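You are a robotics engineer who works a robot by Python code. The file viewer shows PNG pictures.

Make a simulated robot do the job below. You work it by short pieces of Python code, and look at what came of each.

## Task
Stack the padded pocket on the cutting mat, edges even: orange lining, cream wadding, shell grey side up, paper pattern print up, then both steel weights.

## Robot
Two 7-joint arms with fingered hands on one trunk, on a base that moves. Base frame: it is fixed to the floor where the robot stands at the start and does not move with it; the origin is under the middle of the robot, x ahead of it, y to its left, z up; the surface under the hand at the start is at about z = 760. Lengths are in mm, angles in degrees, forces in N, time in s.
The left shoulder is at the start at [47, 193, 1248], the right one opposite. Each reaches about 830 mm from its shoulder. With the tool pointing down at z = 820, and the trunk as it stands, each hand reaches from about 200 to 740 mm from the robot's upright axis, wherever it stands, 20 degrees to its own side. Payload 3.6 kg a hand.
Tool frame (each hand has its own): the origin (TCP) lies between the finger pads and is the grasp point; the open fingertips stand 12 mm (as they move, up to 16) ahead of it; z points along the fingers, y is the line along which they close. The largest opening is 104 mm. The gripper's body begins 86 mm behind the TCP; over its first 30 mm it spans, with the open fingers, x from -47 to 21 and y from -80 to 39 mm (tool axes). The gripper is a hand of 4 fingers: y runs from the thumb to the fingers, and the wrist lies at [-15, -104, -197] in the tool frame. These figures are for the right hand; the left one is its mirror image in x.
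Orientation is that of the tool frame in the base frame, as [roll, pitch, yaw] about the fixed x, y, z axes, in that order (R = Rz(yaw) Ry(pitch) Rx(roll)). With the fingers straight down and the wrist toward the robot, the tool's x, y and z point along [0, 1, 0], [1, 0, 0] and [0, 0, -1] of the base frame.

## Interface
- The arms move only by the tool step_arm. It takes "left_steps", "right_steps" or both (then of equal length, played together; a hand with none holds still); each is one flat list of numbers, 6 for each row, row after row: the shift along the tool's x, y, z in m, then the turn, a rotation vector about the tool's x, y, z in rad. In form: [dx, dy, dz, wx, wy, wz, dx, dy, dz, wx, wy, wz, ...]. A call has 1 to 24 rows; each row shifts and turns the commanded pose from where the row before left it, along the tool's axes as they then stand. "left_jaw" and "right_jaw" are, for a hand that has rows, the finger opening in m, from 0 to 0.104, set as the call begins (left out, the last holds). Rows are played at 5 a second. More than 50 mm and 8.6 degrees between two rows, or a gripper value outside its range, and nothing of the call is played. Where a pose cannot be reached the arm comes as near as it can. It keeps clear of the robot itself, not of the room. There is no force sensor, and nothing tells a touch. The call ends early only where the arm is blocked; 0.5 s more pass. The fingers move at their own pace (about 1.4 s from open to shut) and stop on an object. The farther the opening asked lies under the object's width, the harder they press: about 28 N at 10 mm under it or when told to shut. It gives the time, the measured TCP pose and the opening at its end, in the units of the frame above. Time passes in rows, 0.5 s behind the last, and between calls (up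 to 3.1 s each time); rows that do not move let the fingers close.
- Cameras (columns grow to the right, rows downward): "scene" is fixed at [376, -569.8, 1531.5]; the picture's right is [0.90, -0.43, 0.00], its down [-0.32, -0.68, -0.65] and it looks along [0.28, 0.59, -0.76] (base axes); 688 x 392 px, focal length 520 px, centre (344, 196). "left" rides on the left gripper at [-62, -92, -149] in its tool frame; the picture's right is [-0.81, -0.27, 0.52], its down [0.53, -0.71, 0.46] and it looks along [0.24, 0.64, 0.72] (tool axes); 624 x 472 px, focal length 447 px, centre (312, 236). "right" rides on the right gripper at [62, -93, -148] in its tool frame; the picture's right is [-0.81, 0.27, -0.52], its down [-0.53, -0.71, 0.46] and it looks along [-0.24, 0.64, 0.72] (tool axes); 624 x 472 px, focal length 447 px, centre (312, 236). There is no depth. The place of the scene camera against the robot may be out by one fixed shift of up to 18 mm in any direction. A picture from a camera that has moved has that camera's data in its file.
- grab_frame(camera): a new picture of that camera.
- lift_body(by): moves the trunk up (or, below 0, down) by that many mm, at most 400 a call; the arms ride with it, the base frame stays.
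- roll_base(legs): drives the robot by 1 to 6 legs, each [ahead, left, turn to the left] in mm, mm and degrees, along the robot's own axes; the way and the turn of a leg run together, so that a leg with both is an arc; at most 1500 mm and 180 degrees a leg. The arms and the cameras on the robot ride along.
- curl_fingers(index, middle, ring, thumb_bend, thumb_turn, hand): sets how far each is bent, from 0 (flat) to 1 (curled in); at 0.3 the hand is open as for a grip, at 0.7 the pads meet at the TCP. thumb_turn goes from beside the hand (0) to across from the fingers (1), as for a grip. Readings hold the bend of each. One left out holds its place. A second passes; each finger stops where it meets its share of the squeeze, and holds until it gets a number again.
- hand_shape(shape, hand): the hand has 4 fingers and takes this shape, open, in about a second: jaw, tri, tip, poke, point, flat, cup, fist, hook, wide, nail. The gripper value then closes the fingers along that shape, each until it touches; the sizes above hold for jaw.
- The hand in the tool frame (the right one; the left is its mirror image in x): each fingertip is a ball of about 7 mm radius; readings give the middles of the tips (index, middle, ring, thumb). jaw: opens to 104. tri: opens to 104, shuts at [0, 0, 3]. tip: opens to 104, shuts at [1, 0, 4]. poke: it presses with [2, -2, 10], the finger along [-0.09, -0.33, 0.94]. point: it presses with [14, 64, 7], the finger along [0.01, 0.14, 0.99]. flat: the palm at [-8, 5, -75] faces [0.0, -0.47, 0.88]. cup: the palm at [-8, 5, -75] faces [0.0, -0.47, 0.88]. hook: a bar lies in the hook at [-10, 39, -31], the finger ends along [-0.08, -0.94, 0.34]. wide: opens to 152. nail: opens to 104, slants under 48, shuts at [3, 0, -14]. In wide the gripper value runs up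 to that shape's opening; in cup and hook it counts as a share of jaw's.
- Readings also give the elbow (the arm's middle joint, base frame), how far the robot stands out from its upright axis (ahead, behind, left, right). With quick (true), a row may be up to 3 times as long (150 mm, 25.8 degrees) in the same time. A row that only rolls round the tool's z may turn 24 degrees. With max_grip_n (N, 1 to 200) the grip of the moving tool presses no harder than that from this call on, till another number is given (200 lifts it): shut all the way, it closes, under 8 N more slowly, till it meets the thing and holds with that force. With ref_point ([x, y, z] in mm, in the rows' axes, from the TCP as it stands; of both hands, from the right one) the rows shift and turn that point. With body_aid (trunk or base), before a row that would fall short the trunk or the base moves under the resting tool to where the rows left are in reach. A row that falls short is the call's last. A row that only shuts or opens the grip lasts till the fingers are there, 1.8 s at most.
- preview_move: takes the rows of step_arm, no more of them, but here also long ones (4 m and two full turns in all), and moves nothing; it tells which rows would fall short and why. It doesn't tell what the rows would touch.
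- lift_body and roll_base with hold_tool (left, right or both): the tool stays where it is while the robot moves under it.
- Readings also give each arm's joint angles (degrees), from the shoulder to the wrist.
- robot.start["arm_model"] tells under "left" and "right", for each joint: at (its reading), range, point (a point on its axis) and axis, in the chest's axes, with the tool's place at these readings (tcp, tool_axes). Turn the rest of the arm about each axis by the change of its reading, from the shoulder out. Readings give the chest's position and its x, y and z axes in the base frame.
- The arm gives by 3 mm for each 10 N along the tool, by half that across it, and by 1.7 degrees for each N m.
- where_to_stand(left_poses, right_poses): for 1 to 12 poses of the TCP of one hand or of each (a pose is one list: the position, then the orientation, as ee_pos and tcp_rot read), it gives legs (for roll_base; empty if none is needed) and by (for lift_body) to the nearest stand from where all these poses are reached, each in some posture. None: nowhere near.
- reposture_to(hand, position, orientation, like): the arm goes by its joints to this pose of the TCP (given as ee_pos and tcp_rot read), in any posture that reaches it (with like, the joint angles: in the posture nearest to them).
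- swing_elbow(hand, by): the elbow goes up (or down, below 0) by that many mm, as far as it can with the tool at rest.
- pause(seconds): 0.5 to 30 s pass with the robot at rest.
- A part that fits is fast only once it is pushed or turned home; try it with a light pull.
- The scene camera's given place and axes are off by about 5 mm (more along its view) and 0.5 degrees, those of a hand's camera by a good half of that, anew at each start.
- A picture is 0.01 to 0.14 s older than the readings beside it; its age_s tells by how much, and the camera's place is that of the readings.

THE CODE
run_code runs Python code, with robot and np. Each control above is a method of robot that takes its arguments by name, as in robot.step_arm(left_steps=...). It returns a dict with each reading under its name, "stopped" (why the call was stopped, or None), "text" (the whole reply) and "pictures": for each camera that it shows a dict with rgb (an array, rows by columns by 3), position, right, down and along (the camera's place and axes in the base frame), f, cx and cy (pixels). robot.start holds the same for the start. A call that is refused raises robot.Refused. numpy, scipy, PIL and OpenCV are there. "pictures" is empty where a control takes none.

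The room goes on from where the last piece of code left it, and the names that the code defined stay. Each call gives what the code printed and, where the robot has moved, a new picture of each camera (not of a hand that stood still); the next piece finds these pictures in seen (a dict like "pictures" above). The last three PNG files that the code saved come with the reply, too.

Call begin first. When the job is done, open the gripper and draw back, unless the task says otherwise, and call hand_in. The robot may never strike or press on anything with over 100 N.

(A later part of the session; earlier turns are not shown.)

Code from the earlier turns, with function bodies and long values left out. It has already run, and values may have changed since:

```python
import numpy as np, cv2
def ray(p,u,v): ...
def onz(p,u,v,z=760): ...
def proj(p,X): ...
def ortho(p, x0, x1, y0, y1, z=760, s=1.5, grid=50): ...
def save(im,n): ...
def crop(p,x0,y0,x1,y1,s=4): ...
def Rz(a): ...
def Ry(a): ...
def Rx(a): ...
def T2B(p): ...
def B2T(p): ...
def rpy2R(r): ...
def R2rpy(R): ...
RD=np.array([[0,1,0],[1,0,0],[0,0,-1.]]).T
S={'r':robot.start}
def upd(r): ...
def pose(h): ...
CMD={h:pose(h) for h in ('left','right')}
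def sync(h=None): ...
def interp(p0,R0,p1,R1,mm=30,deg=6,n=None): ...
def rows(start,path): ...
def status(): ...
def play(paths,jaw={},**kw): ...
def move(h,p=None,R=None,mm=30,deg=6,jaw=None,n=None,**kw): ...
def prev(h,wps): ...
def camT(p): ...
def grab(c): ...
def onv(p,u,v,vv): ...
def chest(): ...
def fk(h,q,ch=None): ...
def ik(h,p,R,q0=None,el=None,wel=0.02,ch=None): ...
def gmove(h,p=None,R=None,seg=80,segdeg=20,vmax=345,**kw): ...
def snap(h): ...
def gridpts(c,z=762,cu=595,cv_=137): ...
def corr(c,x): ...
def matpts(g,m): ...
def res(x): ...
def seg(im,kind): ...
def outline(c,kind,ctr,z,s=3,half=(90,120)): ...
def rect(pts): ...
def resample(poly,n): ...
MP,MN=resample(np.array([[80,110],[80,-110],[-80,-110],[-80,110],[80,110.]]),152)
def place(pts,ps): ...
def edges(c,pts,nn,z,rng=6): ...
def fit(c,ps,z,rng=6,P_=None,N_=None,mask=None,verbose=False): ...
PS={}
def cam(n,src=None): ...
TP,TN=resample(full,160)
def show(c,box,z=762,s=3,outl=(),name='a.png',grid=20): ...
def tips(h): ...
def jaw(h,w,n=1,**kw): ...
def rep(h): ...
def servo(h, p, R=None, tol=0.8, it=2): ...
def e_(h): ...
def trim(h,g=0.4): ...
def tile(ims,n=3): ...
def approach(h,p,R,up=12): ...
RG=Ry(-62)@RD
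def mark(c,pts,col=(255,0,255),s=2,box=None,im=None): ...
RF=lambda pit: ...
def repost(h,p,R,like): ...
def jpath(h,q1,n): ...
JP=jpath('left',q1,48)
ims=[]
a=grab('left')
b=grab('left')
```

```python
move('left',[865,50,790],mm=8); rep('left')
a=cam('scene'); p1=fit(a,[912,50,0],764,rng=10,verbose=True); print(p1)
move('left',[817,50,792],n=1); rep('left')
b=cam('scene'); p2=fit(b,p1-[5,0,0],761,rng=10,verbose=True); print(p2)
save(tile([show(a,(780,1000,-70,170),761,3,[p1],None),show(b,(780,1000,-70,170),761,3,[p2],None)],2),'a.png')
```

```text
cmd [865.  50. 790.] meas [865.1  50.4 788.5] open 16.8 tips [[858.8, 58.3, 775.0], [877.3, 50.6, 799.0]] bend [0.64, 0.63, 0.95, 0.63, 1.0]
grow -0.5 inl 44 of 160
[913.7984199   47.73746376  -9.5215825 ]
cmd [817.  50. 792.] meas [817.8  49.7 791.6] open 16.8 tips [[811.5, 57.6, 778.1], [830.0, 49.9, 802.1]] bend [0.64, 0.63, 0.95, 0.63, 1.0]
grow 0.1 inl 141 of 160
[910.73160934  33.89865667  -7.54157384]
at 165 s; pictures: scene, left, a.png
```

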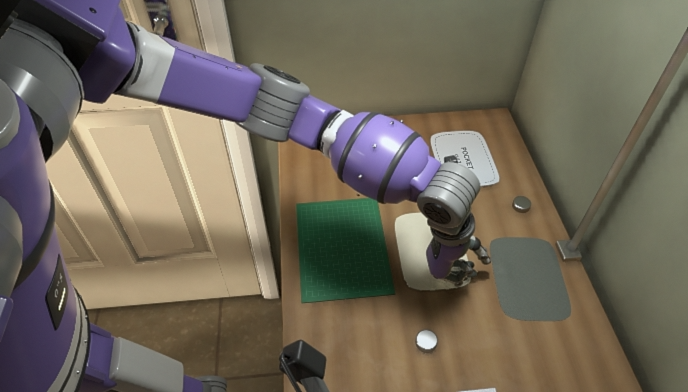

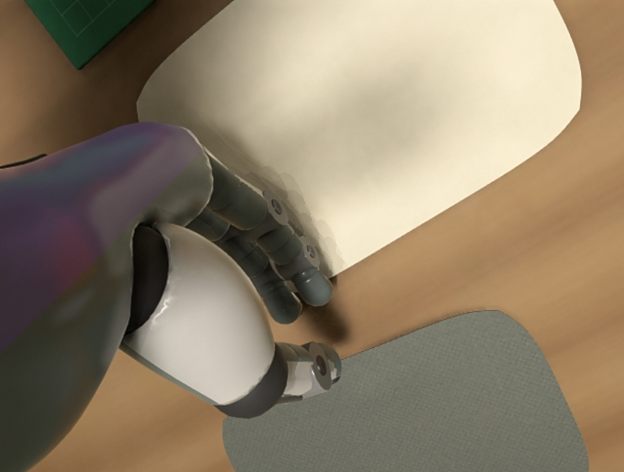

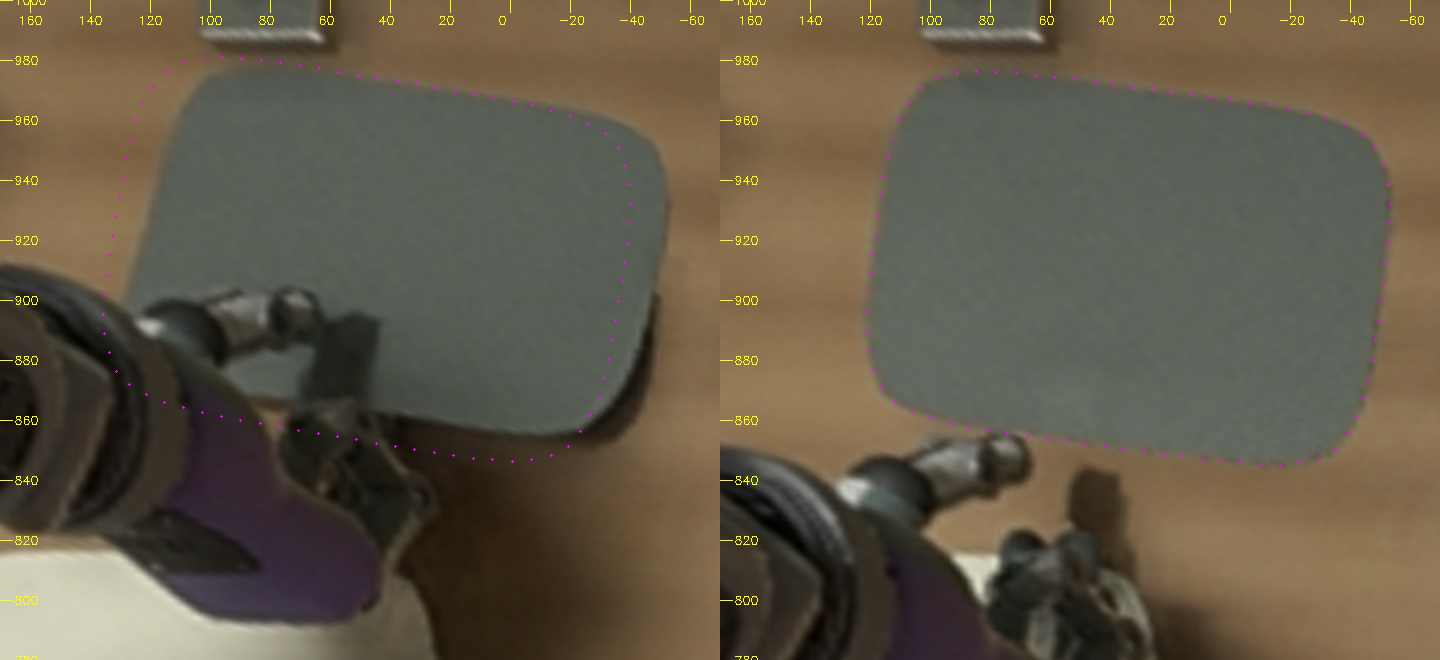

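```python
PS['olive']=p2
def runj(h,q1,n=None,chunk=6,vlim=370):
    q0=np.array(S['r'][h+'_joint angles'])
    if n is None: n=int(max(4,np.ceil(np.abs(np.array(q1)-q0).max()/4.5)))
    JP=jpath(h,q1,n)
    zs=min(a[2] for a,B in JP)
    for i in range(0,n,chunk):
        r=play({h:JP[i:i+chunk]})
        if r['stopped'] or (h=='left' and B2T(r['left_elbow'])[1]>vlim): status(); raise RuntimeError('runj stop')
    print('q',r[h+'_joint angles'],'elbow',B2T(r[h+'_elbow']).round(0),'err',e_(h),'out',r['stands out'])
def chk(h,q1,q0=None):
    q0=np.array(S['r'][h+'_joint angles']) if q0 is None else np.array(q0)
    for t in np.linspace(0,1,7):
        a,B,pts=fk(h,q0+(np.array(q1)-q0)*t); print(a.round(0),B[:,2].round(2),'cam',(a+B@[-62 if h=='left' else 62,-92,-149]).round(0),'el',pts[3].round(0),'wr',pts[6].round(0))
gmove('left',[790,80,860],RF(50),vmax=350); status()
qn=ik('left',[735,280,860],RD,q0=[35,25,10,90,25,-70,0],el=[350,250,980])[0]; print(qn); chk('left',qn)
```

```text
left p [788.9  82.9 857.4] err [-1.1  2.9 -2.6] ang 0.2 open 16.8 elbow [ 477.  246. 1074.] q [65.5, 36.4, -58.1, 90.2, 46.8, -82.2, -136.4]
right p [ 634.8 -346.4 1059.8] err [-0.5  1.5  0.1] ang 0.0 open 103.7 elbow [ 376. -598. 1182.] q [64.6, 71.8, -37.8, 140.6, -124.1, 86.6, -121.0]
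t 166.0 base [178.6, -187.4, -20.0] out [583.0, 260.0, 436.0, 555.0] chest [ 260. -114. 1255.] trunk [-474.0, 63.0]
[ 30.2  31.   10.   93.   34.2 -71.3  -7.6]
[789.  81. 858.] [ 0.77  0.   -0.64] cam [ 734.  143. 1025.] el [ 478.  245. 1073.] wr [ 718.   66. 1011.]
[795. 100. 867.] [ 0.75  0.22 -0.63] cam [ 703.  161. 1017.] el [ 463.  243. 1056.] wr [ 723.   84. 1020.]
[793. 127. 871.] [ 0.61  0.4  -0.68] cam [ 673.  169. 1006.] el [ 446.  243. 1040.] wr [ 725.  112. 1026.]
[784. 158. 870.] [ 0.4   0.47 -0.79] cam [651. 171. 999.] el [ 426.  242. 1026.] wr [ 722.  149. 1028.]
[771. 193. 866.] [ 0.19  0.41 -0.89] cam [640. 173. 997.] el [ 404.  243. 1013.] wr [ 712.  193. 1026.]
[755. 233. 863.] [ 0.03  0.23 -0.97] cam [ 640.  187. 1001.] el [ 379.  243. 1002.] wr [ 693.  243. 1020.]
[735. 281. 860.] [-0.  0. -1.] cam [ 643.  218. 1009.] el [353. 244. 993.] wr [ 664.  295. 1014.]
at 166 s; pictures: scene, left
```

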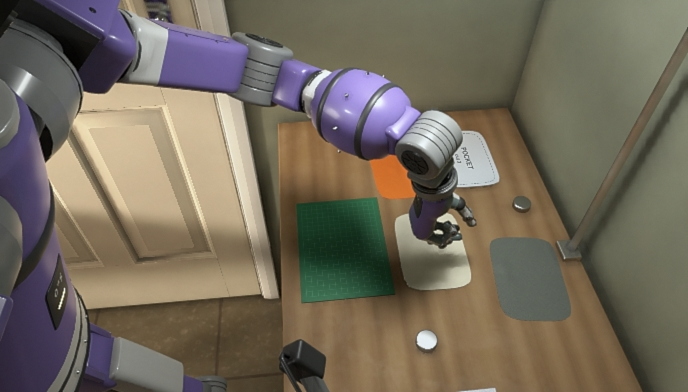

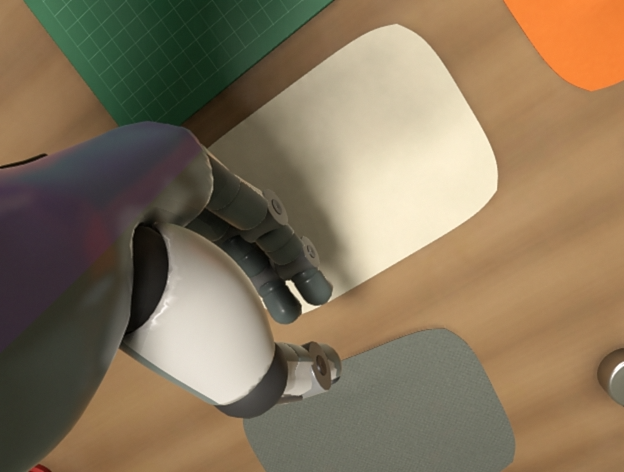

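```python
runj('left',qn)
upd(robot.hand_shape(shape='tip',hand='left')); jaw('left',40)
def slide(ps,wps,off=(12,0),z=770.7,h='left',base=RD,mm=7,up=28):
    def tp(p): return np.r_[place(np.array([off],float),p)[0],z],Rz(p[2])@base
    p,R=tp(ps); approach(h,p,R); rep(h)
    for w in wps:
        p,R=tp(w); move(h,p,R,mm=mm,deg=3); rep(h)
        e=B2T(S['r']['left_elbow'])
        if e[1]>350: print('elbow',e)
    move(h,p+[0,0,up],mm=8)
slide(PS['orange'],[[725,342,0],[620,342,0],[515,342,0]])
status()
c=cam('scene'); ps=fit(c,[516,342,0],761,rng=8,verbose=True); print(ps)
show(c,(420,620,230,450),761,4,[ps])
```

```text
q [29.4, 34.3, 6.9, 93.1, 36.4, -68.8, -4.2] elbow [ 348.  256. 1001.] err [-1.9 -0.2 -0.9] out [560.0, 260.0, 465.0, 555.0]
cmd [746.8 321.7 770.7] meas [747.4 321.7 772. ] open 40.7 tips [[774.5, 323.2, 768.5], [719.4, 320.5, 768.8]] bend [0.54, 0.93, 0.95, 0.53, 1.0]
cmd [737.  342.  770.7] meas [738.7 342.4 772.2] open 41.4 tips [[765.9, 342.7, 768.8], [710.7, 342.4, 768.9]] bend [0.54, 0.93, 0.95, 0.53, 1.0]
cmd [632.  342.  770.7] meas [630.5 340.3 773.2] open 39.0 tips [[656.4, 340.0, 769.0], [602.5, 340.5, 770.0]] bend [0.54, 0.93, 0.95, 0.55, 1.0]
cmd [527.  342.  770.7] meas [527.6 341.6 773. ] open 37.6 tips [[556.1, 341.7, 768.5], [499.1, 341.8, 770.0]] bend [0.53, 0.93, 0.95, 0.56, 1.0]
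left p [524.6 341.9 796.6] err [-2.4 -0.1 -2.1] ang 0.1 open 41.4 elbow [ 150.  262. 1028.] q [-15.5, 32.7, 32.1, 107.7, 54.4, -52.5, -19.4]
right p [ 635.  -346.4 1060. ] err [-0.3  1.5  0.3] ang 0.0 open 103.7 elbow [ 376. -595. 1183.] q [64.6, 71.8, -37.8, 140.6, -124.1, 86.7, -121.0]
t 189.6 base [178.6, -187.5, -20.0] out [479.0, 260.0, 526.0, 555.0] chest [ 260. -114. 1255.] trunk [-474.0, 63.0]
grow -0.9 inl 106 of 160
[515.1019357  342.28816336  -0.18975355]
at 190 s; pictures: scene, left, a.png
```

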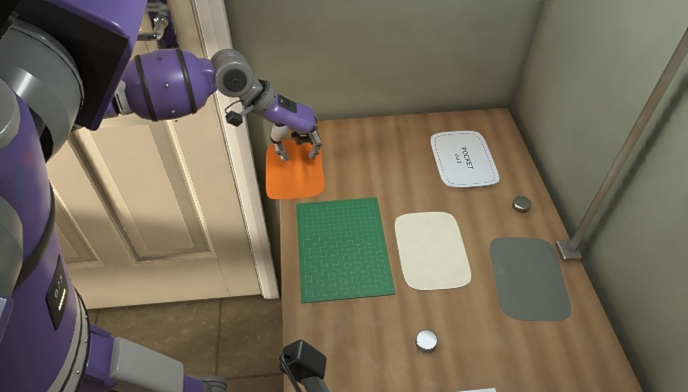

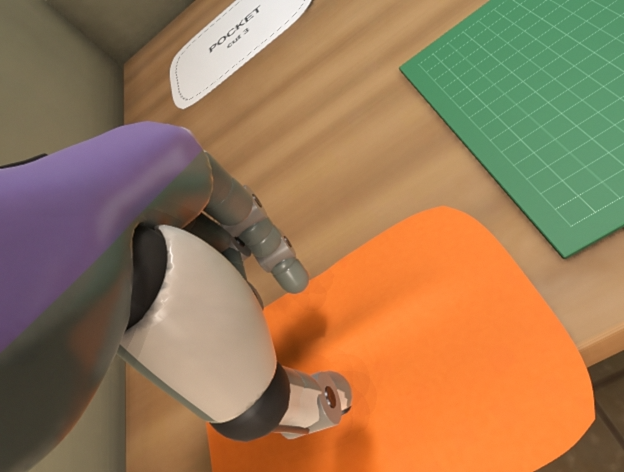

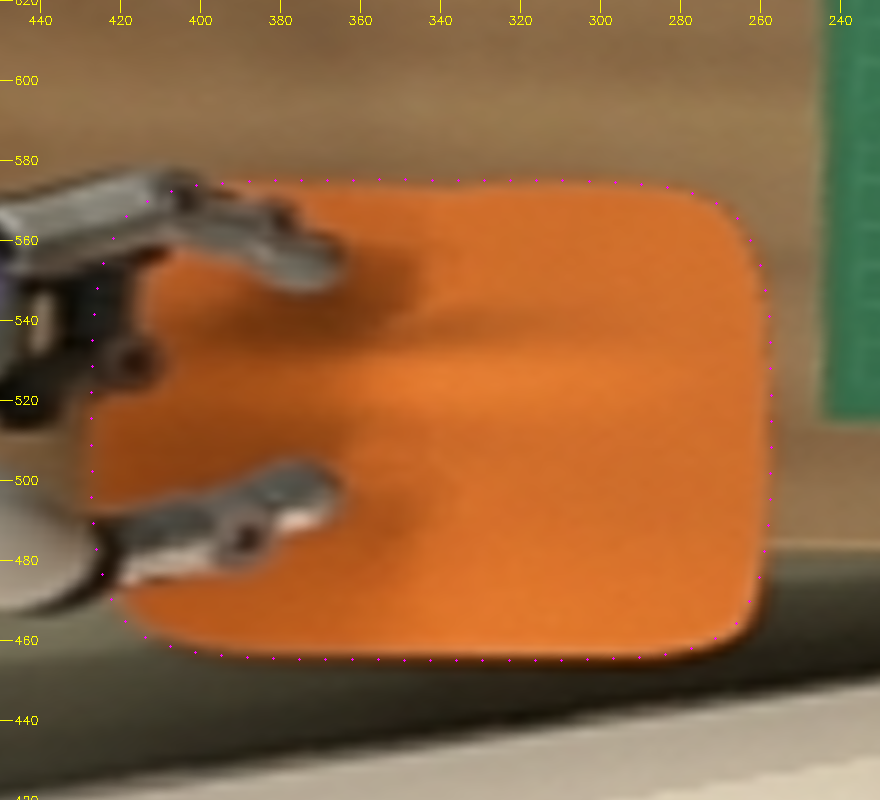

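```python
PS['orange']=ps
gmove('left',[525,320,850],RD,vmax=350)
upd(robot.hand_shape(shape='tri',hand='left')); jaw('left',36)
qa=ik('left',[420,335,815],RG,q0=[-3,10,51,55,-40,77,49],el=[120,220,980],wel=0.02); print(qa); chk('left',qa[0])
```

```text
(array([-24.5,  15.4,  34. ,  73. ,  -9.9,  69.1,  39.6]), 0.0, array([  88.,  176., 1019.]), array([197., 350., 815.]))
[523. 318. 850.] [-0.  0. -1.] cam [431. 256. 999.] el [ 138.  263. 1037.] wr [ 452.  333. 1003.]
[542. 387. 837.] [ 0.21  0.12 -0.97] cam [440. 287. 957.] el [ 129.  250. 1032.] wr [439. 366. 970.]
[539. 440. 836.] [ 0.39  0.26 -0.88] cam [431. 314. 919.] el [ 120.  236. 1028.] wr [414. 389. 939.]
[522. 463. 838.] [ 0.55  0.36 -0.76] cam [405. 327. 885.] el [ 111.  222. 1025.] wr [382. 400. 909.]
[499. 451. 838.] [ 0.69  0.36 -0.62] cam [365. 323. 854.] el [ 103.  207. 1022.] wr [344. 396. 880.]
[467. 406. 830.] [ 0.82  0.24 -0.53] cam [312. 304. 826.] el [  95.  192. 1020.] wr [300. 379. 851.]
[421. 335. 815.] [ 0.88 -0.   -0.47] cam [246. 273. 804.] el [  88.  176. 1019.] wr [252. 350. 824.]
at 193 s; pictures: scene, left
```

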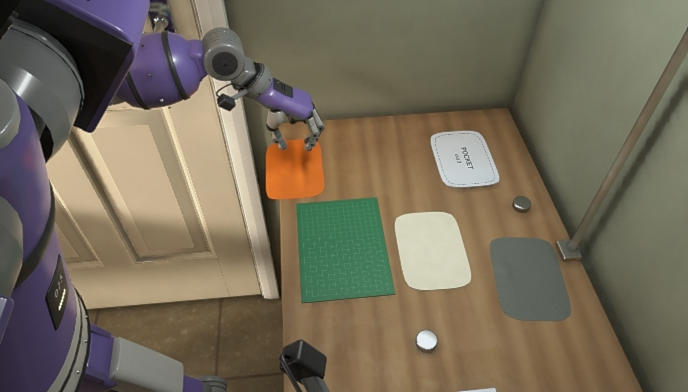

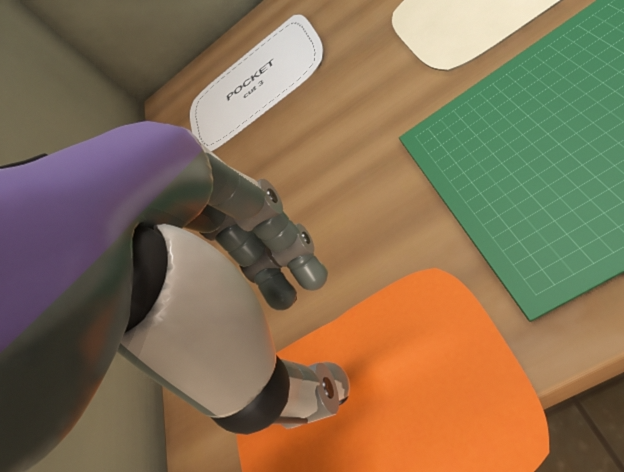

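```python
gmove('left',[590,170,850],RD,vmax=350); status()
qa=ik('left',[520,170,830],RG,q0=[-20,15,5,100,5,40,10],el=[90,190,1000],wel=0.02); print(qa); chk('left',qa[0])
```

```text
left p [590.  169.8 848.2] err [-0.  -0.2 -1.8] ang 0.2 open 33.2 elbow [204. 211. 972.] q [-0.2, 24.4, 9.7, 129.6, 22.3, -73.1, 8.5]
right p [ 635.  -346.3 1059.9] err [-0.3  1.6  0.2] ang 0.0 open 103.7 elbow [ 376. -595. 1183.] q [64.5, 71.7, -37.9, 140.6, -124.2, 86.6, -121.0]
t 195.9 base [178.6, -187.5, -20.0] out [479.0, 260.0, 391.0, 555.0] chest [ 260. -114. 1255.] trunk [-474.0, 63.0]
(array([-26.9,  19.3,   1.8,  99.7,  20.5,  46. ,  -1.8]), 0.0, array([  83.,  182., 1026.]), array([297., 185., 830.]))
[591. 169. 849.] [-0.  0. -1.] cam [499. 106. 998.] el [208. 212. 973.] wr [ 520.  183. 1002.]
[611. 162. 829.] [ 0.18 -0.03 -0.98] cam [492. 107. 961.] el [186. 207. 978.] wr [514. 184. 966.]
[619. 159. 815.] [ 0.35 -0.06 -0.93] cam [478. 108. 925.] el [164. 202. 984.] wr [499. 185. 933.]
[614. 159. 809.] [ 0.51 -0.07 -0.86] cam [456. 108. 892.] el [143. 197. 991.] wr [475. 185. 902.]
[596. 162. 809.] [ 0.66 -0.06 -0.75] cam [426. 109. 862.] el [ 122.  192. 1001.] wr [442. 186. 876.]
[565. 165. 816.] [ 0.78 -0.03 -0.62] cam [389. 108. 837.] el [ 102.  187. 1012.] wr [401. 186. 854.]
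[520. 170. 830.] [ 0.88 -0.   -0.47] cam [346. 108. 819.] el [  83.  182. 1025.] wr [351. 185. 839.]
at 196 s; pictures: scene, left
```

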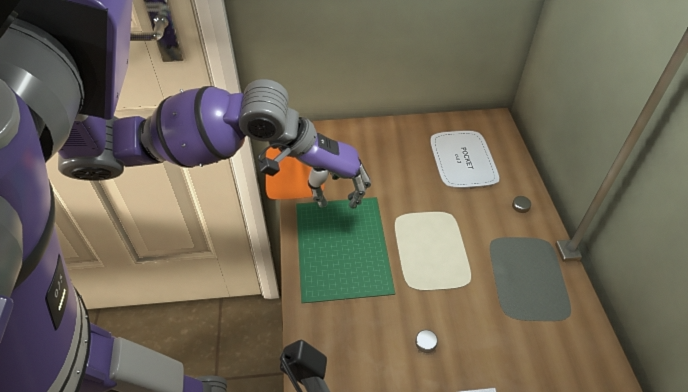

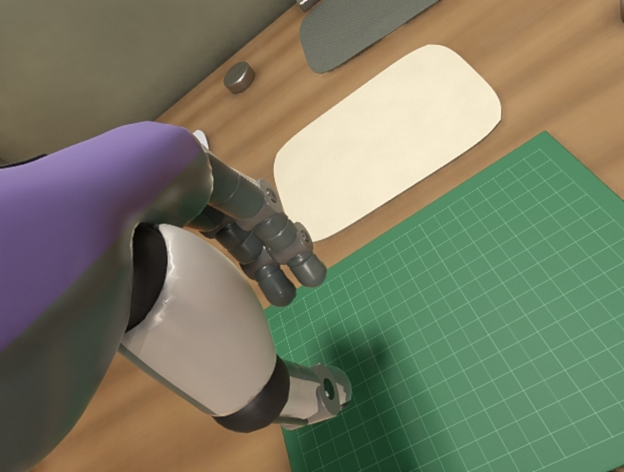

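```python
runj('left',qa[0])
gmove('left',[425,260,820],RG,seg=50,vmax=330); 
gmove('left',[425,342,790],RG,seg=50,vmax=330); trim('left')
move('left',[425,342,760],RG,mm=15); trim('left'); status()
def edgeview(ps):
    c=cam('left'); q=place(TP,ps); q=q[q[:,0]<485]
    im=mark(c,np.c_[q,np.full(len(q),761)]); im=mark(c,np.c_[q,np.full(len(q),751)],(0,255,255),im=im)
    save(im[400:,400:],'a.png')
edgeview(PS['orange'])
```

```text
q [-26.9, 20.0, 0.5, 100.0, 22.8, 46.3, -4.3] elbow [  81.  182. 1027.] err [-0.8 -0.  -1.3] out [479.0, 260.0, 365.0, 555.0]
left p [423.6 340.4 761.1] err [-0.8 -1.   0.7] ang 0.3 open 33.2 elbow [ 141.  245. 1020.] q [-17.6, 31.6, 1.6, 51.7, 21.6, 80.6, 20.4]
right p [ 634.8 -346.4 1059.9] err [-0.5  1.5  0.2] ang 0.0 open 103.7 elbow [ 380. -596. 1183.] q [64.7, 71.8, -37.8, 140.7, -124.1, 86.7, -121.0]
t 209.0 base [178.6, -187.4, -20.0] out [479.0, 260.0, 514.0, 555.0] chest [ 260. -114. 1255.] trunk [-474.0, 63.0]
at 209 s; pictures: scene, left, a.png
```

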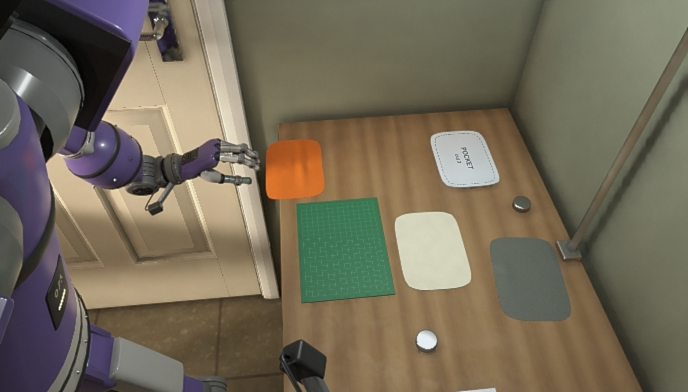

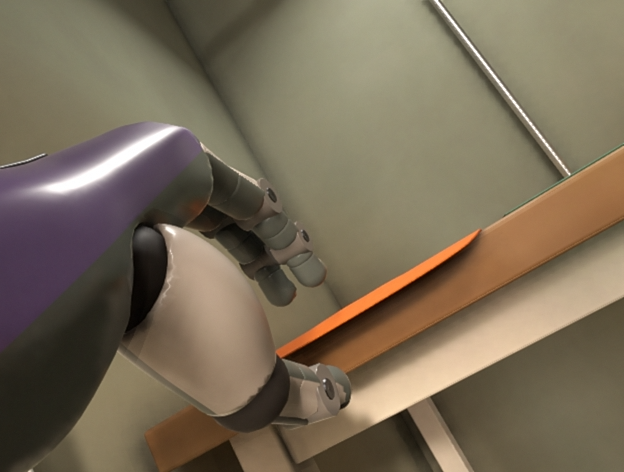

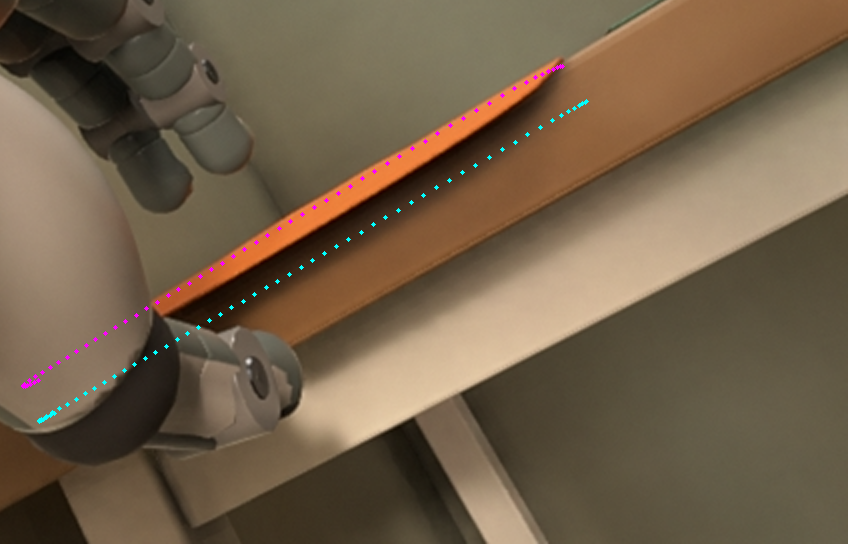

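```python
move('left',[467,342,765],mm=8); rep('left')
jaw('left',0,max_grip_n=8); rep('left'); b=grab('left'); b2=grab('scene')
move('left',[468,342,790],mm=6); rep('left'); c1=grab('scene')
move('left',[490,340,850],mm=8); rep('left'); print(S['r']['left_fingertips'])
save(b['rgb'],'a.png'); save(tile([crop(x,200,60,400,240,2.6) for x in (b2,c1,grab('scene'))]),'b.png')
```

```text
cmd [467. 342. 765.] meas [467.6 342.  764.2] open 33.2 tips [[483.4, 332.7, 784.6], [458.0, 342.4, 739.8]] bend [0.56, 0.56, 0.95, 0.58, 1.0]
cmd [467. 342. 765.] meas [467.5 342.  764.4] open 0.0 tips [[471.6, 332.1, 764.2], [467.9, 343.5, 755.0]] bend [0.7, 0.7, 0.95, 0.7, 1.0]
cmd [468. 342. 790.] meas [467.9 342.8 788.6] open 0.0 tips [[472.9, 334.4, 787.2], [469.0, 343.6, 779.8]] bend [0.71, 0.7, 1.0, 0.7, 1.0]
cmd [490. 340. 850.] meas [490.5 339.1 849.8] open 0.0 tips [[495.5, 330.7, 848.4], [491.6, 339.9, 841.0]] bend [0.71, 0.7, 1.0, 0.7, 1.0]
[[-8.4, 1.1, 5.0], [8.5, 3.0, 4.5], [25.2, -3.9, -65.6], [0.8, -7.3, 5.1]]
at 216 s; pictures: scene, left, a.png, b.png
```

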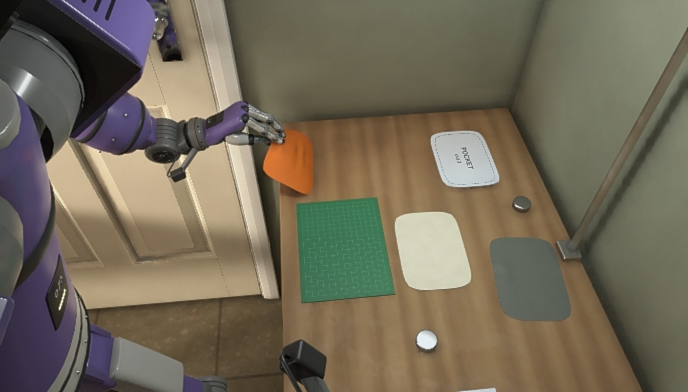

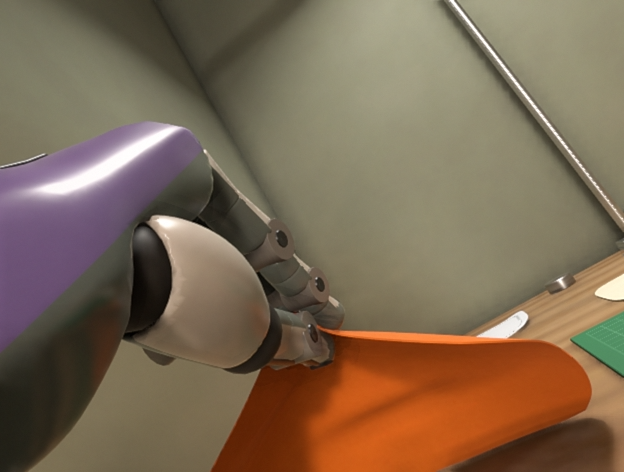

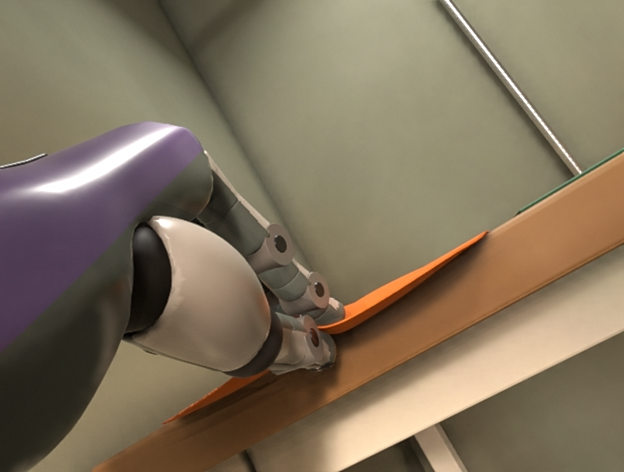

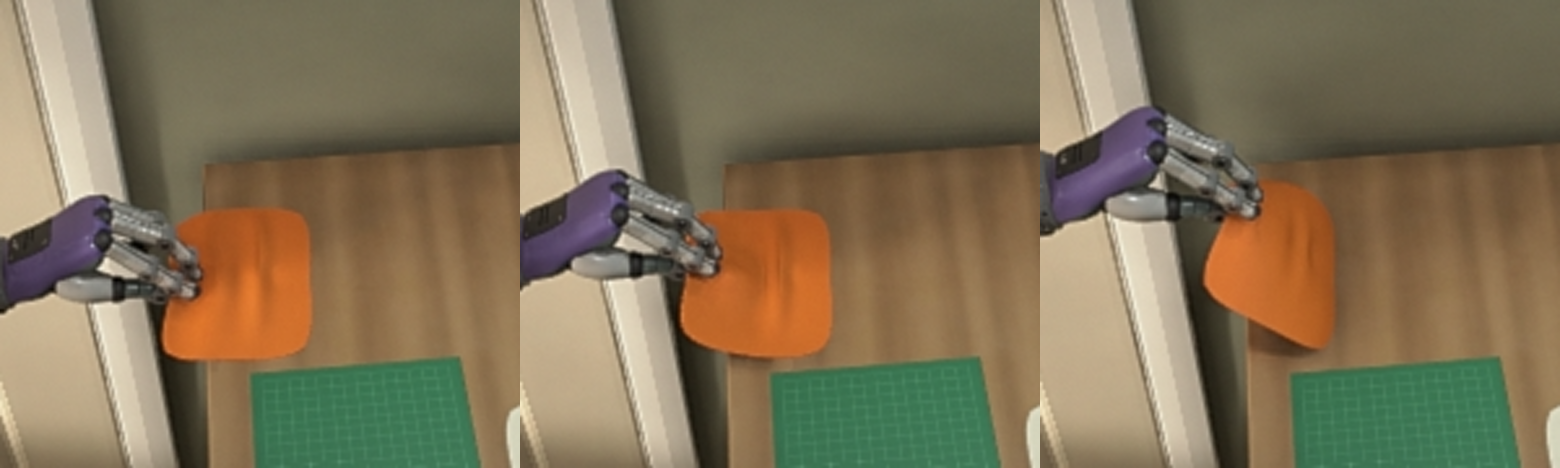

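```python
move('left',[505,335,885],mm=10)
gmove('left',[600,133,885],RG,seg=60,mm=15,vmax=330); trim('left'); status()
ims=[]
for p in ([598,133,862],[580,133,842],[562,133,820],[550,133,800]):
    move('left',p,mm=6); rep('left'); ims.append(show(cam('scene'),(480,720,0,280),762,1.8,[[590,133,0]],None))
save(tile(ims,2),'a.png')
```

```text
left p [601.5 133.6 885.7] err [0.9 0.3 0.4] ang 0.1 open 0.0 elbow [111. 168. 996.] q [-19.0, 16.0, 1.0, 112.6, 25.1, 26.4, -11.1]
right p [ 634.9 -346.2 1059.9] err [-0.4  1.7  0.2] ang 0.0 open 103.7 elbow [ 380. -596. 1183.] q [64.7, 71.8, -37.7, 140.7, -124.1, 86.7, -121.0]
t 222.6 base [178.6, -187.4, -20.0] out [479.0, 260.0, 345.0, 555.0] chest [ 260. -114. 1254.] trunk [-474.0, 63.0]
cmd [598. 133. 862.] meas [597.8 132.5 863.4] open 0.0 tips [[602.8, 124.1, 862.0], [598.9, 133.3, 854.6]] bend [0.71, 0.7, 1.0, 0.7, 1.0]
cmd [580. 133. 842.] meas [579.9 133.  842.2] open 0.0 tips [[584.8, 124.6, 840.8], [581.0, 133.8, 833.4]] bend [0.71, 0.7, 1.0, 0.7, 1.0]
cmd [562. 133. 820.] meas [561.1 132.4 820.1] open 0.0 tips [[566.0, 124.0, 818.7], [562.2, 133.2, 811.3]] bend [0.71, 0.7, 1.0, 0.7, 1.0]
cmd [550. 133. 800.] meas [551.  131.8 797.7] open 0.0 tips [[555.9, 123.4, 796.3], [552.0, 132.6, 788.9]] bend [0.71, 0.7, 1.0, 0.7, 1.0]
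at 228 s; pictures: scene, left, a.png
```

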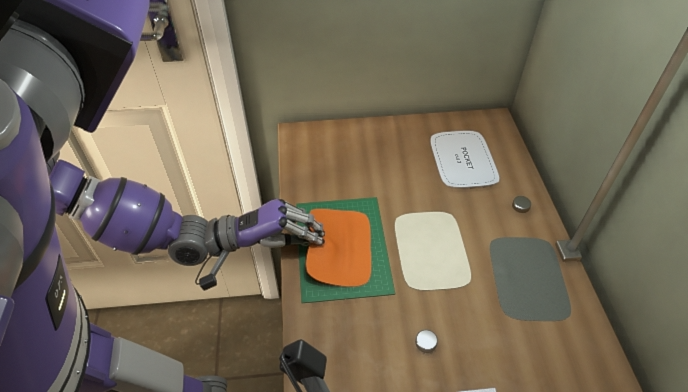

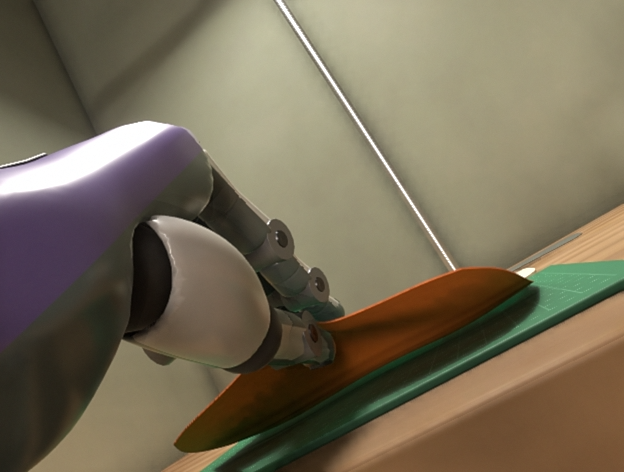

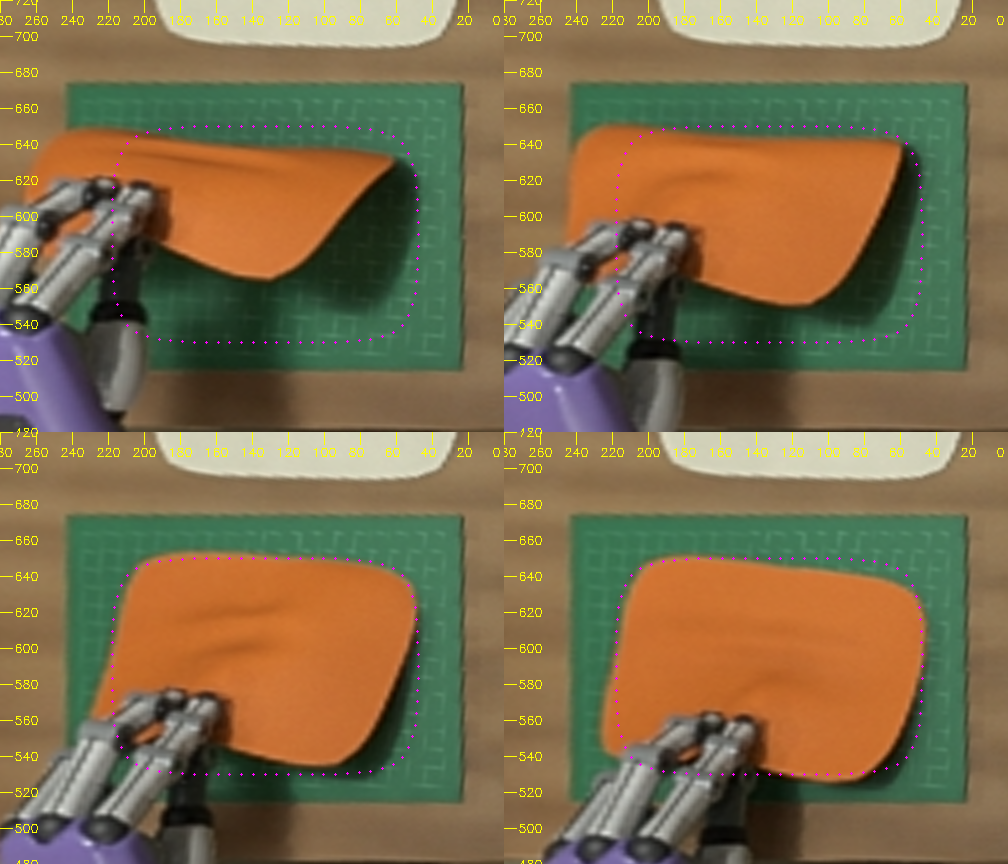

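```python
FAR=TP[:,0]>10
def steer(ps,tg,h='left',n=3,gain=1.0):
    p,R=CMD[h]; Q=Rz(gain*(tg[2]-ps[2])); c0=np.r_[ps[:2],0]; c1=c0+gain*(np.r_[tg[:2],0]-c0)
    return move(h,c1+Q@(p-c0),Q@R,n=n)
move('left',[547,133,787],mm=4); rep('left')
c=cam('scene'); ps=fit(c,[586,133,-4],763.5,rng=8,mask=FAR,verbose=True); print(ps.round(1)); ims=[show(c,(480,720,0,280),762,2.5,[ps],None)]
steer(ps,[590,133,0]); rep('left')
c=cam('scene'); ps=fit(c,[590,133,-1],763.5,rng=8,mask=FAR,verbose=True); print(ps.round(1)); ims.append(show(c,(480,720,0,280),762,2.5,[ps],None))
save(tile(ims,2),'a.png')
```

```text
cmd [547. 133. 787.] meas [547.5 132.5 786.3] open 0.0 tips [[552.4, 124.0, 784.9], [548.6, 133.2, 777.5]] bend [0.71, 0.7, 1.0, 0.7, 1.0]
grow 0.1 inl 72 of 160
[585.9 131.6  -6.8]
cmd [551.2 129.8 787. ] meas [549.1 128.9 785.2] open 0.0 tips [[555.0, 121.1, 783.8], [550.1, 129.8, 776.4]] bend [0.71, 0.7, 1.0, 0.7, 1.0]
grow 0.1 inl 70 of 160
[588.  130.7  -3.4]
at 230 s; pictures: scene, left, a.png
```

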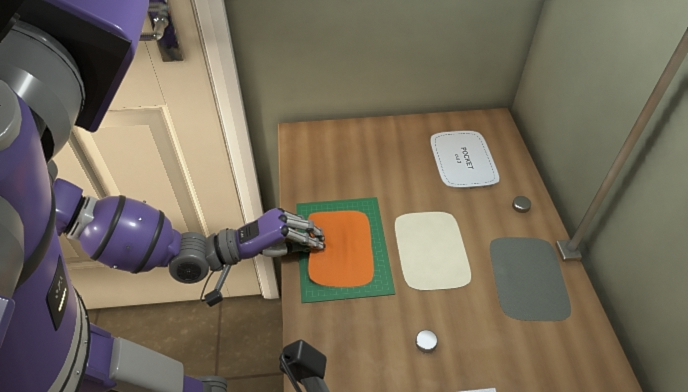

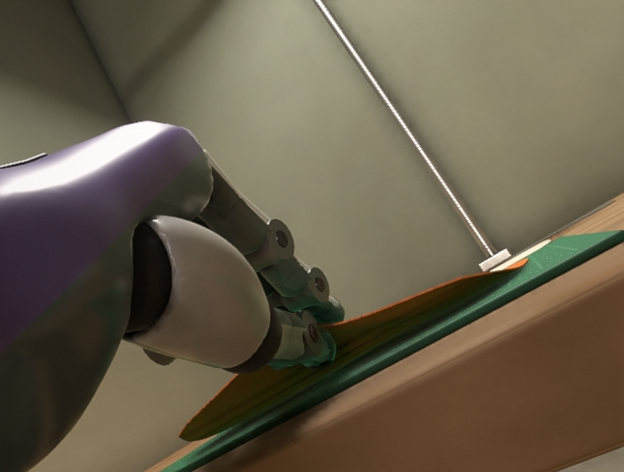

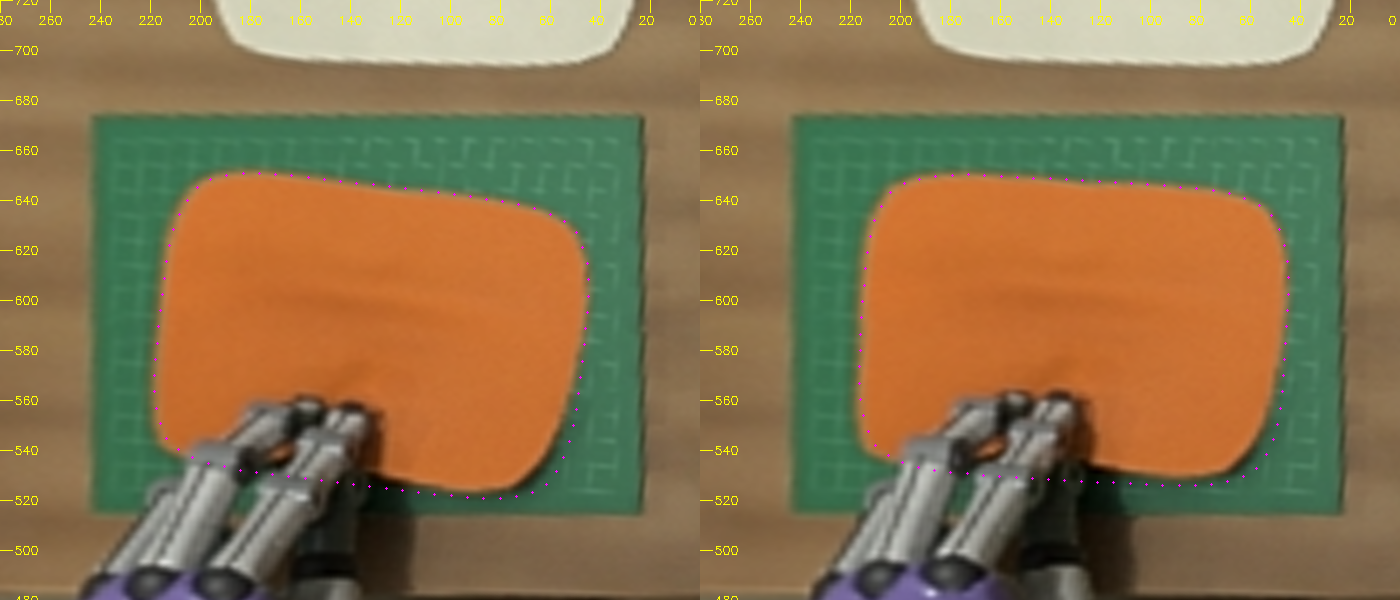

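```python
steer(ps,[590,133,0],gain=1.2); rep('left')
c=cam('scene'); ps=fit(c,[590,133,-1],763.5,rng=8,mask=FAR,verbose=True); print(ps.round(1))
jaw('left',12); rep('left')
c=cam('scene'); ps=fit(c,ps,763.5,rng=8,mask=FAR,verbose=True); print(ps.round(1)); ims=[show(c,(480,720,0,280),762,2.5,[ps],None)]; a=grab('left')
p,R=CMD['left']; d=R[:,2].copy(); d[2]=0; d/=np.linalg.norm(d)
move('left',p-48*d,n=1); rep('left')
c=cam('scene'); ps=fit(c,ps,763,rng=8,verbose=True); print(ps.round(1)); ims.append(show(c,(480,720,0,280),762,2.5,[ps],None))
save(tile(ims,2),'a.png'); save(a['rgb'],'b.png'); status()
```

```text
cmd [553.8 130.  787. ] meas [554.8 128.7 786. ] open 0.0 tips [[561.2, 121.4, 784.6], [555.8, 129.7, 777.2]] bend [0.71, 0.7, 1.0, 0.7, 1.0]
grow 0.0 inl 71 of 160
[591.9 132.9   0.3]
cmd [553.8 130.  787. ] meas [554.7 128.8 786. ] open 13.0 tips [[565.8, 121.4, 795.8], [551.2, 128.3, 773.0]] bend [0.65, 0.65, 0.95, 0.65, 1.0]
grow 0.1 inl 70 of 160
[593.2 133.6   2.8]
cmd [506.6 120.9 787. ] meas [505.4 118.5 786.8] open 12.1 tips [[516.5, 111.1, 796.5], [501.9, 118.0, 773.8]] bend [0.65, 0.66, 0.95, 0.65, 1.0]
grow 0.1 inl 147 of 160
[593.5 134.1   3. ]
left p [505.4 118.5 786.8] err [-1.3 -2.4 -0.2] ang 0.2 open 12.1 elbow [  97.  140. 1001.] q [-22.1, 12.1, -10.6, 91.6, 32.6, 55.7, -22.4]
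right p [ 636.4 -347.1 1060.1] err [1.1 0.8 0.4] ang 0.0 open 103.7 elbow [ 377. -599. 1184.] q [64.6, 71.8, -37.8, 140.6, -124.1, 86.7, -121.0]
t 232.9 base [178.7, -187.5, -20.0] out [480.0, 260.0, 314.0, 555.0] chest [ 259. -113. 1254.] trunk [-474.0, 63.0]
at 233 s; pictures: scene, left, a.png, b.png
```

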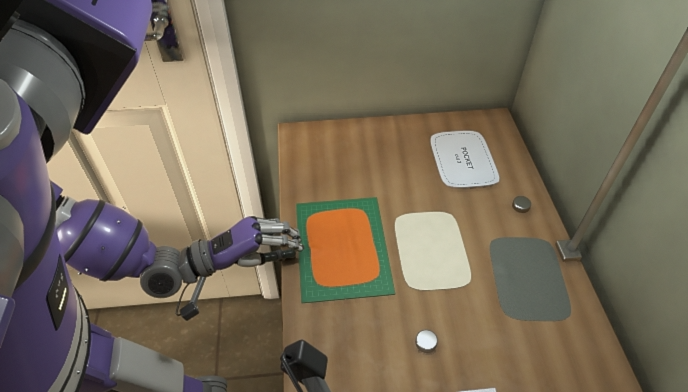

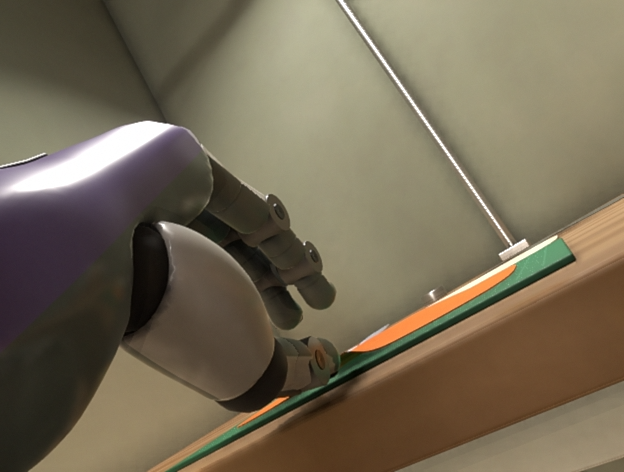

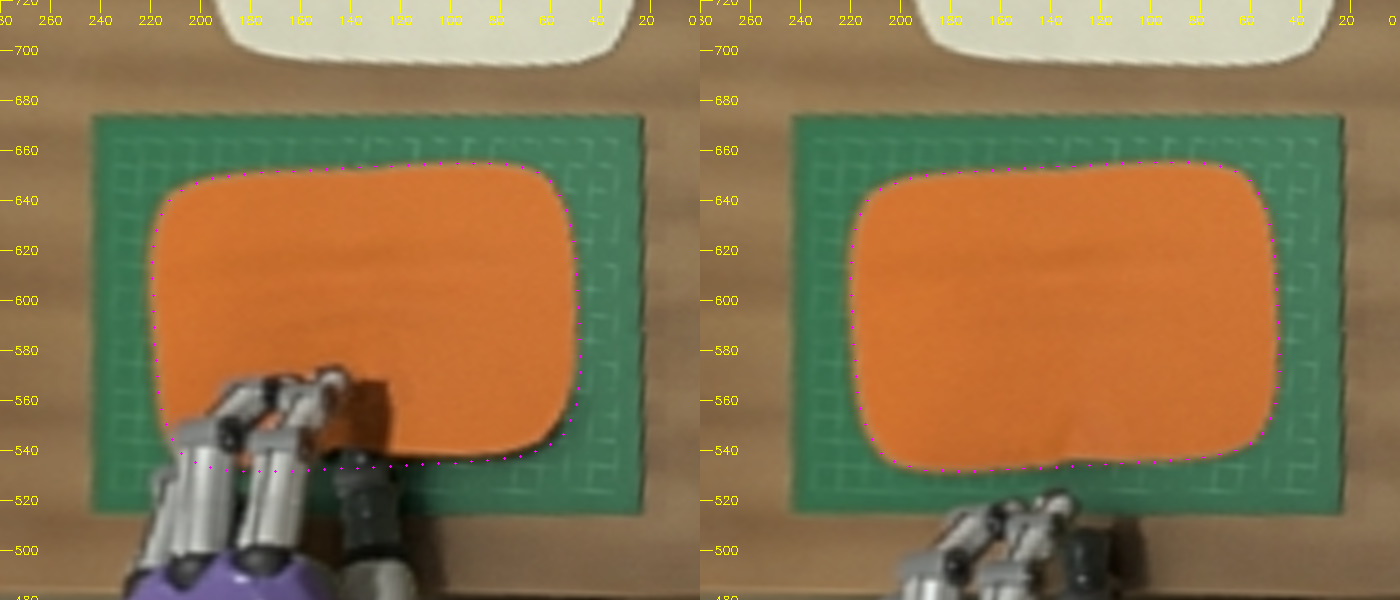

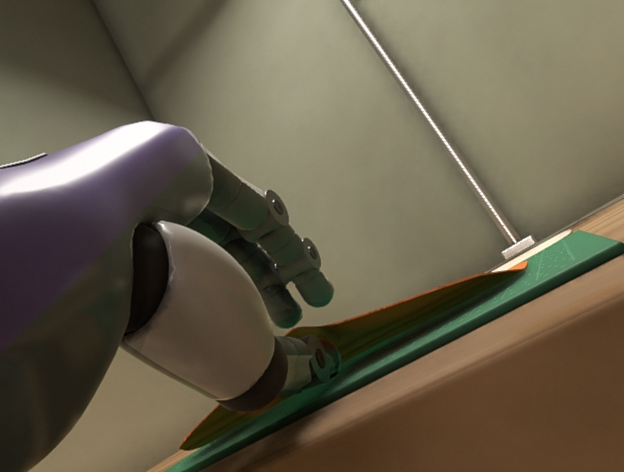

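```python
PS['orange']=ps
gmove('left',[500,190,800],RG,vmax=330)
c=cam('left'); q=place(TP,ps)
im=mark(c,np.c_[q,np.full(len(q),763)][::2]); save(im[450:900,500:],'a.png')
gmove('left',[520,170,835],RG,vmax=330)
qn=ik('left',[590,170,850],RD,q0=[0,24,10,130,22,-73,8],el=[200,210,975])[0]; chk('left',qn)
```

```text
[518. 168. 835.] [ 0.88  0.   -0.47] cam [344. 106. 824.] el [  92.  222. 1039.] wr [350. 183. 845.]
[562. 148. 822.] [ 0.79 -0.09 -0.61] cam [383. 101. 842.] el [ 109.  220. 1024.] wr [399. 178. 859.]
[593. 135. 815.] [ 0.66 -0.13 -0.74] cam [418. 100. 867.] el [ 127.  218. 1011.] wr [441. 175. 880.]
[610. 132. 813.] [ 0.51 -0.13 -0.85] cam [447. 100. 896.] el [146. 216. 999.] wr [474. 174. 905.]
[615. 138. 819.] [ 0.35 -0.1  -0.93] cam [470. 102. 928.] el [165. 215. 989.] wr [498. 176. 935.]
[609. 151. 831.] [ 0.18 -0.05 -0.98] cam [487. 105. 963.] el [186. 213. 980.] wr [513. 180. 968.]
[590. 170. 850.] [-0. -0. -1.] cam [498. 108. 999.] el [207. 211. 973.] wr [ 519.  185. 1003.]
at 235 s; pictures: scene, left, a.png
```

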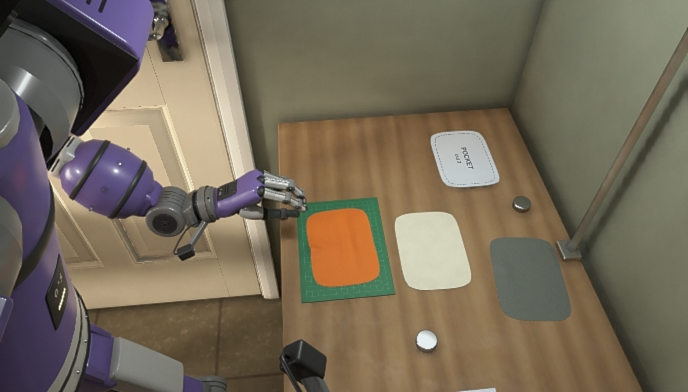

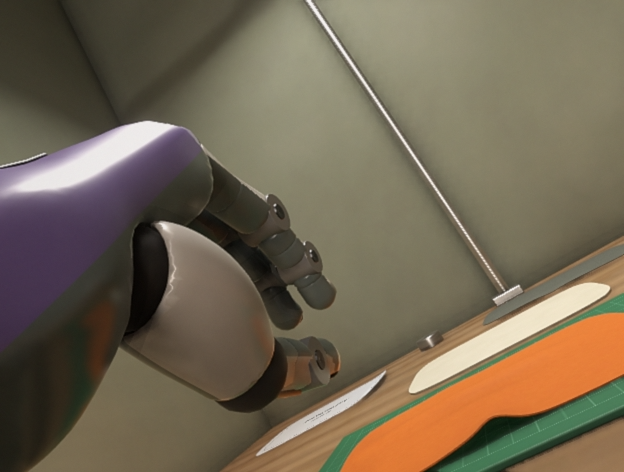

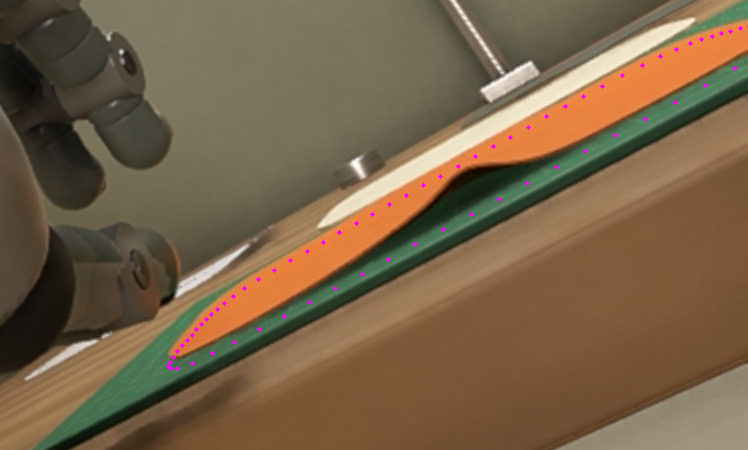

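```python
runj('left',qn)
upd(robot.hand_shape(shape='tip',hand='left')); jaw('left',40)
approach('left',[567,130,775],RD); rep('left')
for z in (773.5,772): move('left',[567,130,z]); rep('left')
a=grab('left')
move('left',[567,130,800],mm=8)
c=cam('scene'); ps=fit(c,PS['orange'],764,verbose=True); print(ps.round(1)); print(fit(c,[594,133,0],762,P_=MP,N_=MN).round(1))
gmove('left',[560,190,830],RD,vmax=330)
save(a['rgb'],'a.png')
```

```text
q [1.2, 17.6, 13.0, 129.9, 21.7, -76.1, 1.4] elbow [206. 180. 958.] err [-0.7 -2.5 -1.2] out [479.0, 260.0, 360.0, 555.0]
cmd [567. 130. 775.] meas [567.2 129.4 776.2] open 41.0 tips [[594.2, 128.9, 771.9], [539.3, 129.8, 773.3]] bend [0.54, 0.93, 0.95, 0.54, 1.0]
cmd [567.  130.  773.5] meas [567.3 129.2 776.1] open 41.1 tips [[594.4, 128.7, 771.8], [539.4, 129.6, 773.2]] bend [0.54, 0.93, 0.95, 0.54, 1.0]
cmd [567. 130. 772.] meas [568.8 128.6 775.2] open 39.5 tips [[595.9, 128.1, 770.9], [540.9, 129.0, 772.3]] bend [0.54, 0.93, 0.95, 0.56, 1.0]
grow -0.2 inl 124 of 160
[593.5 133.6   3.4]
[594.3 132.6  -0. ]
at 251 s; pictures: scene, left, a.png
```

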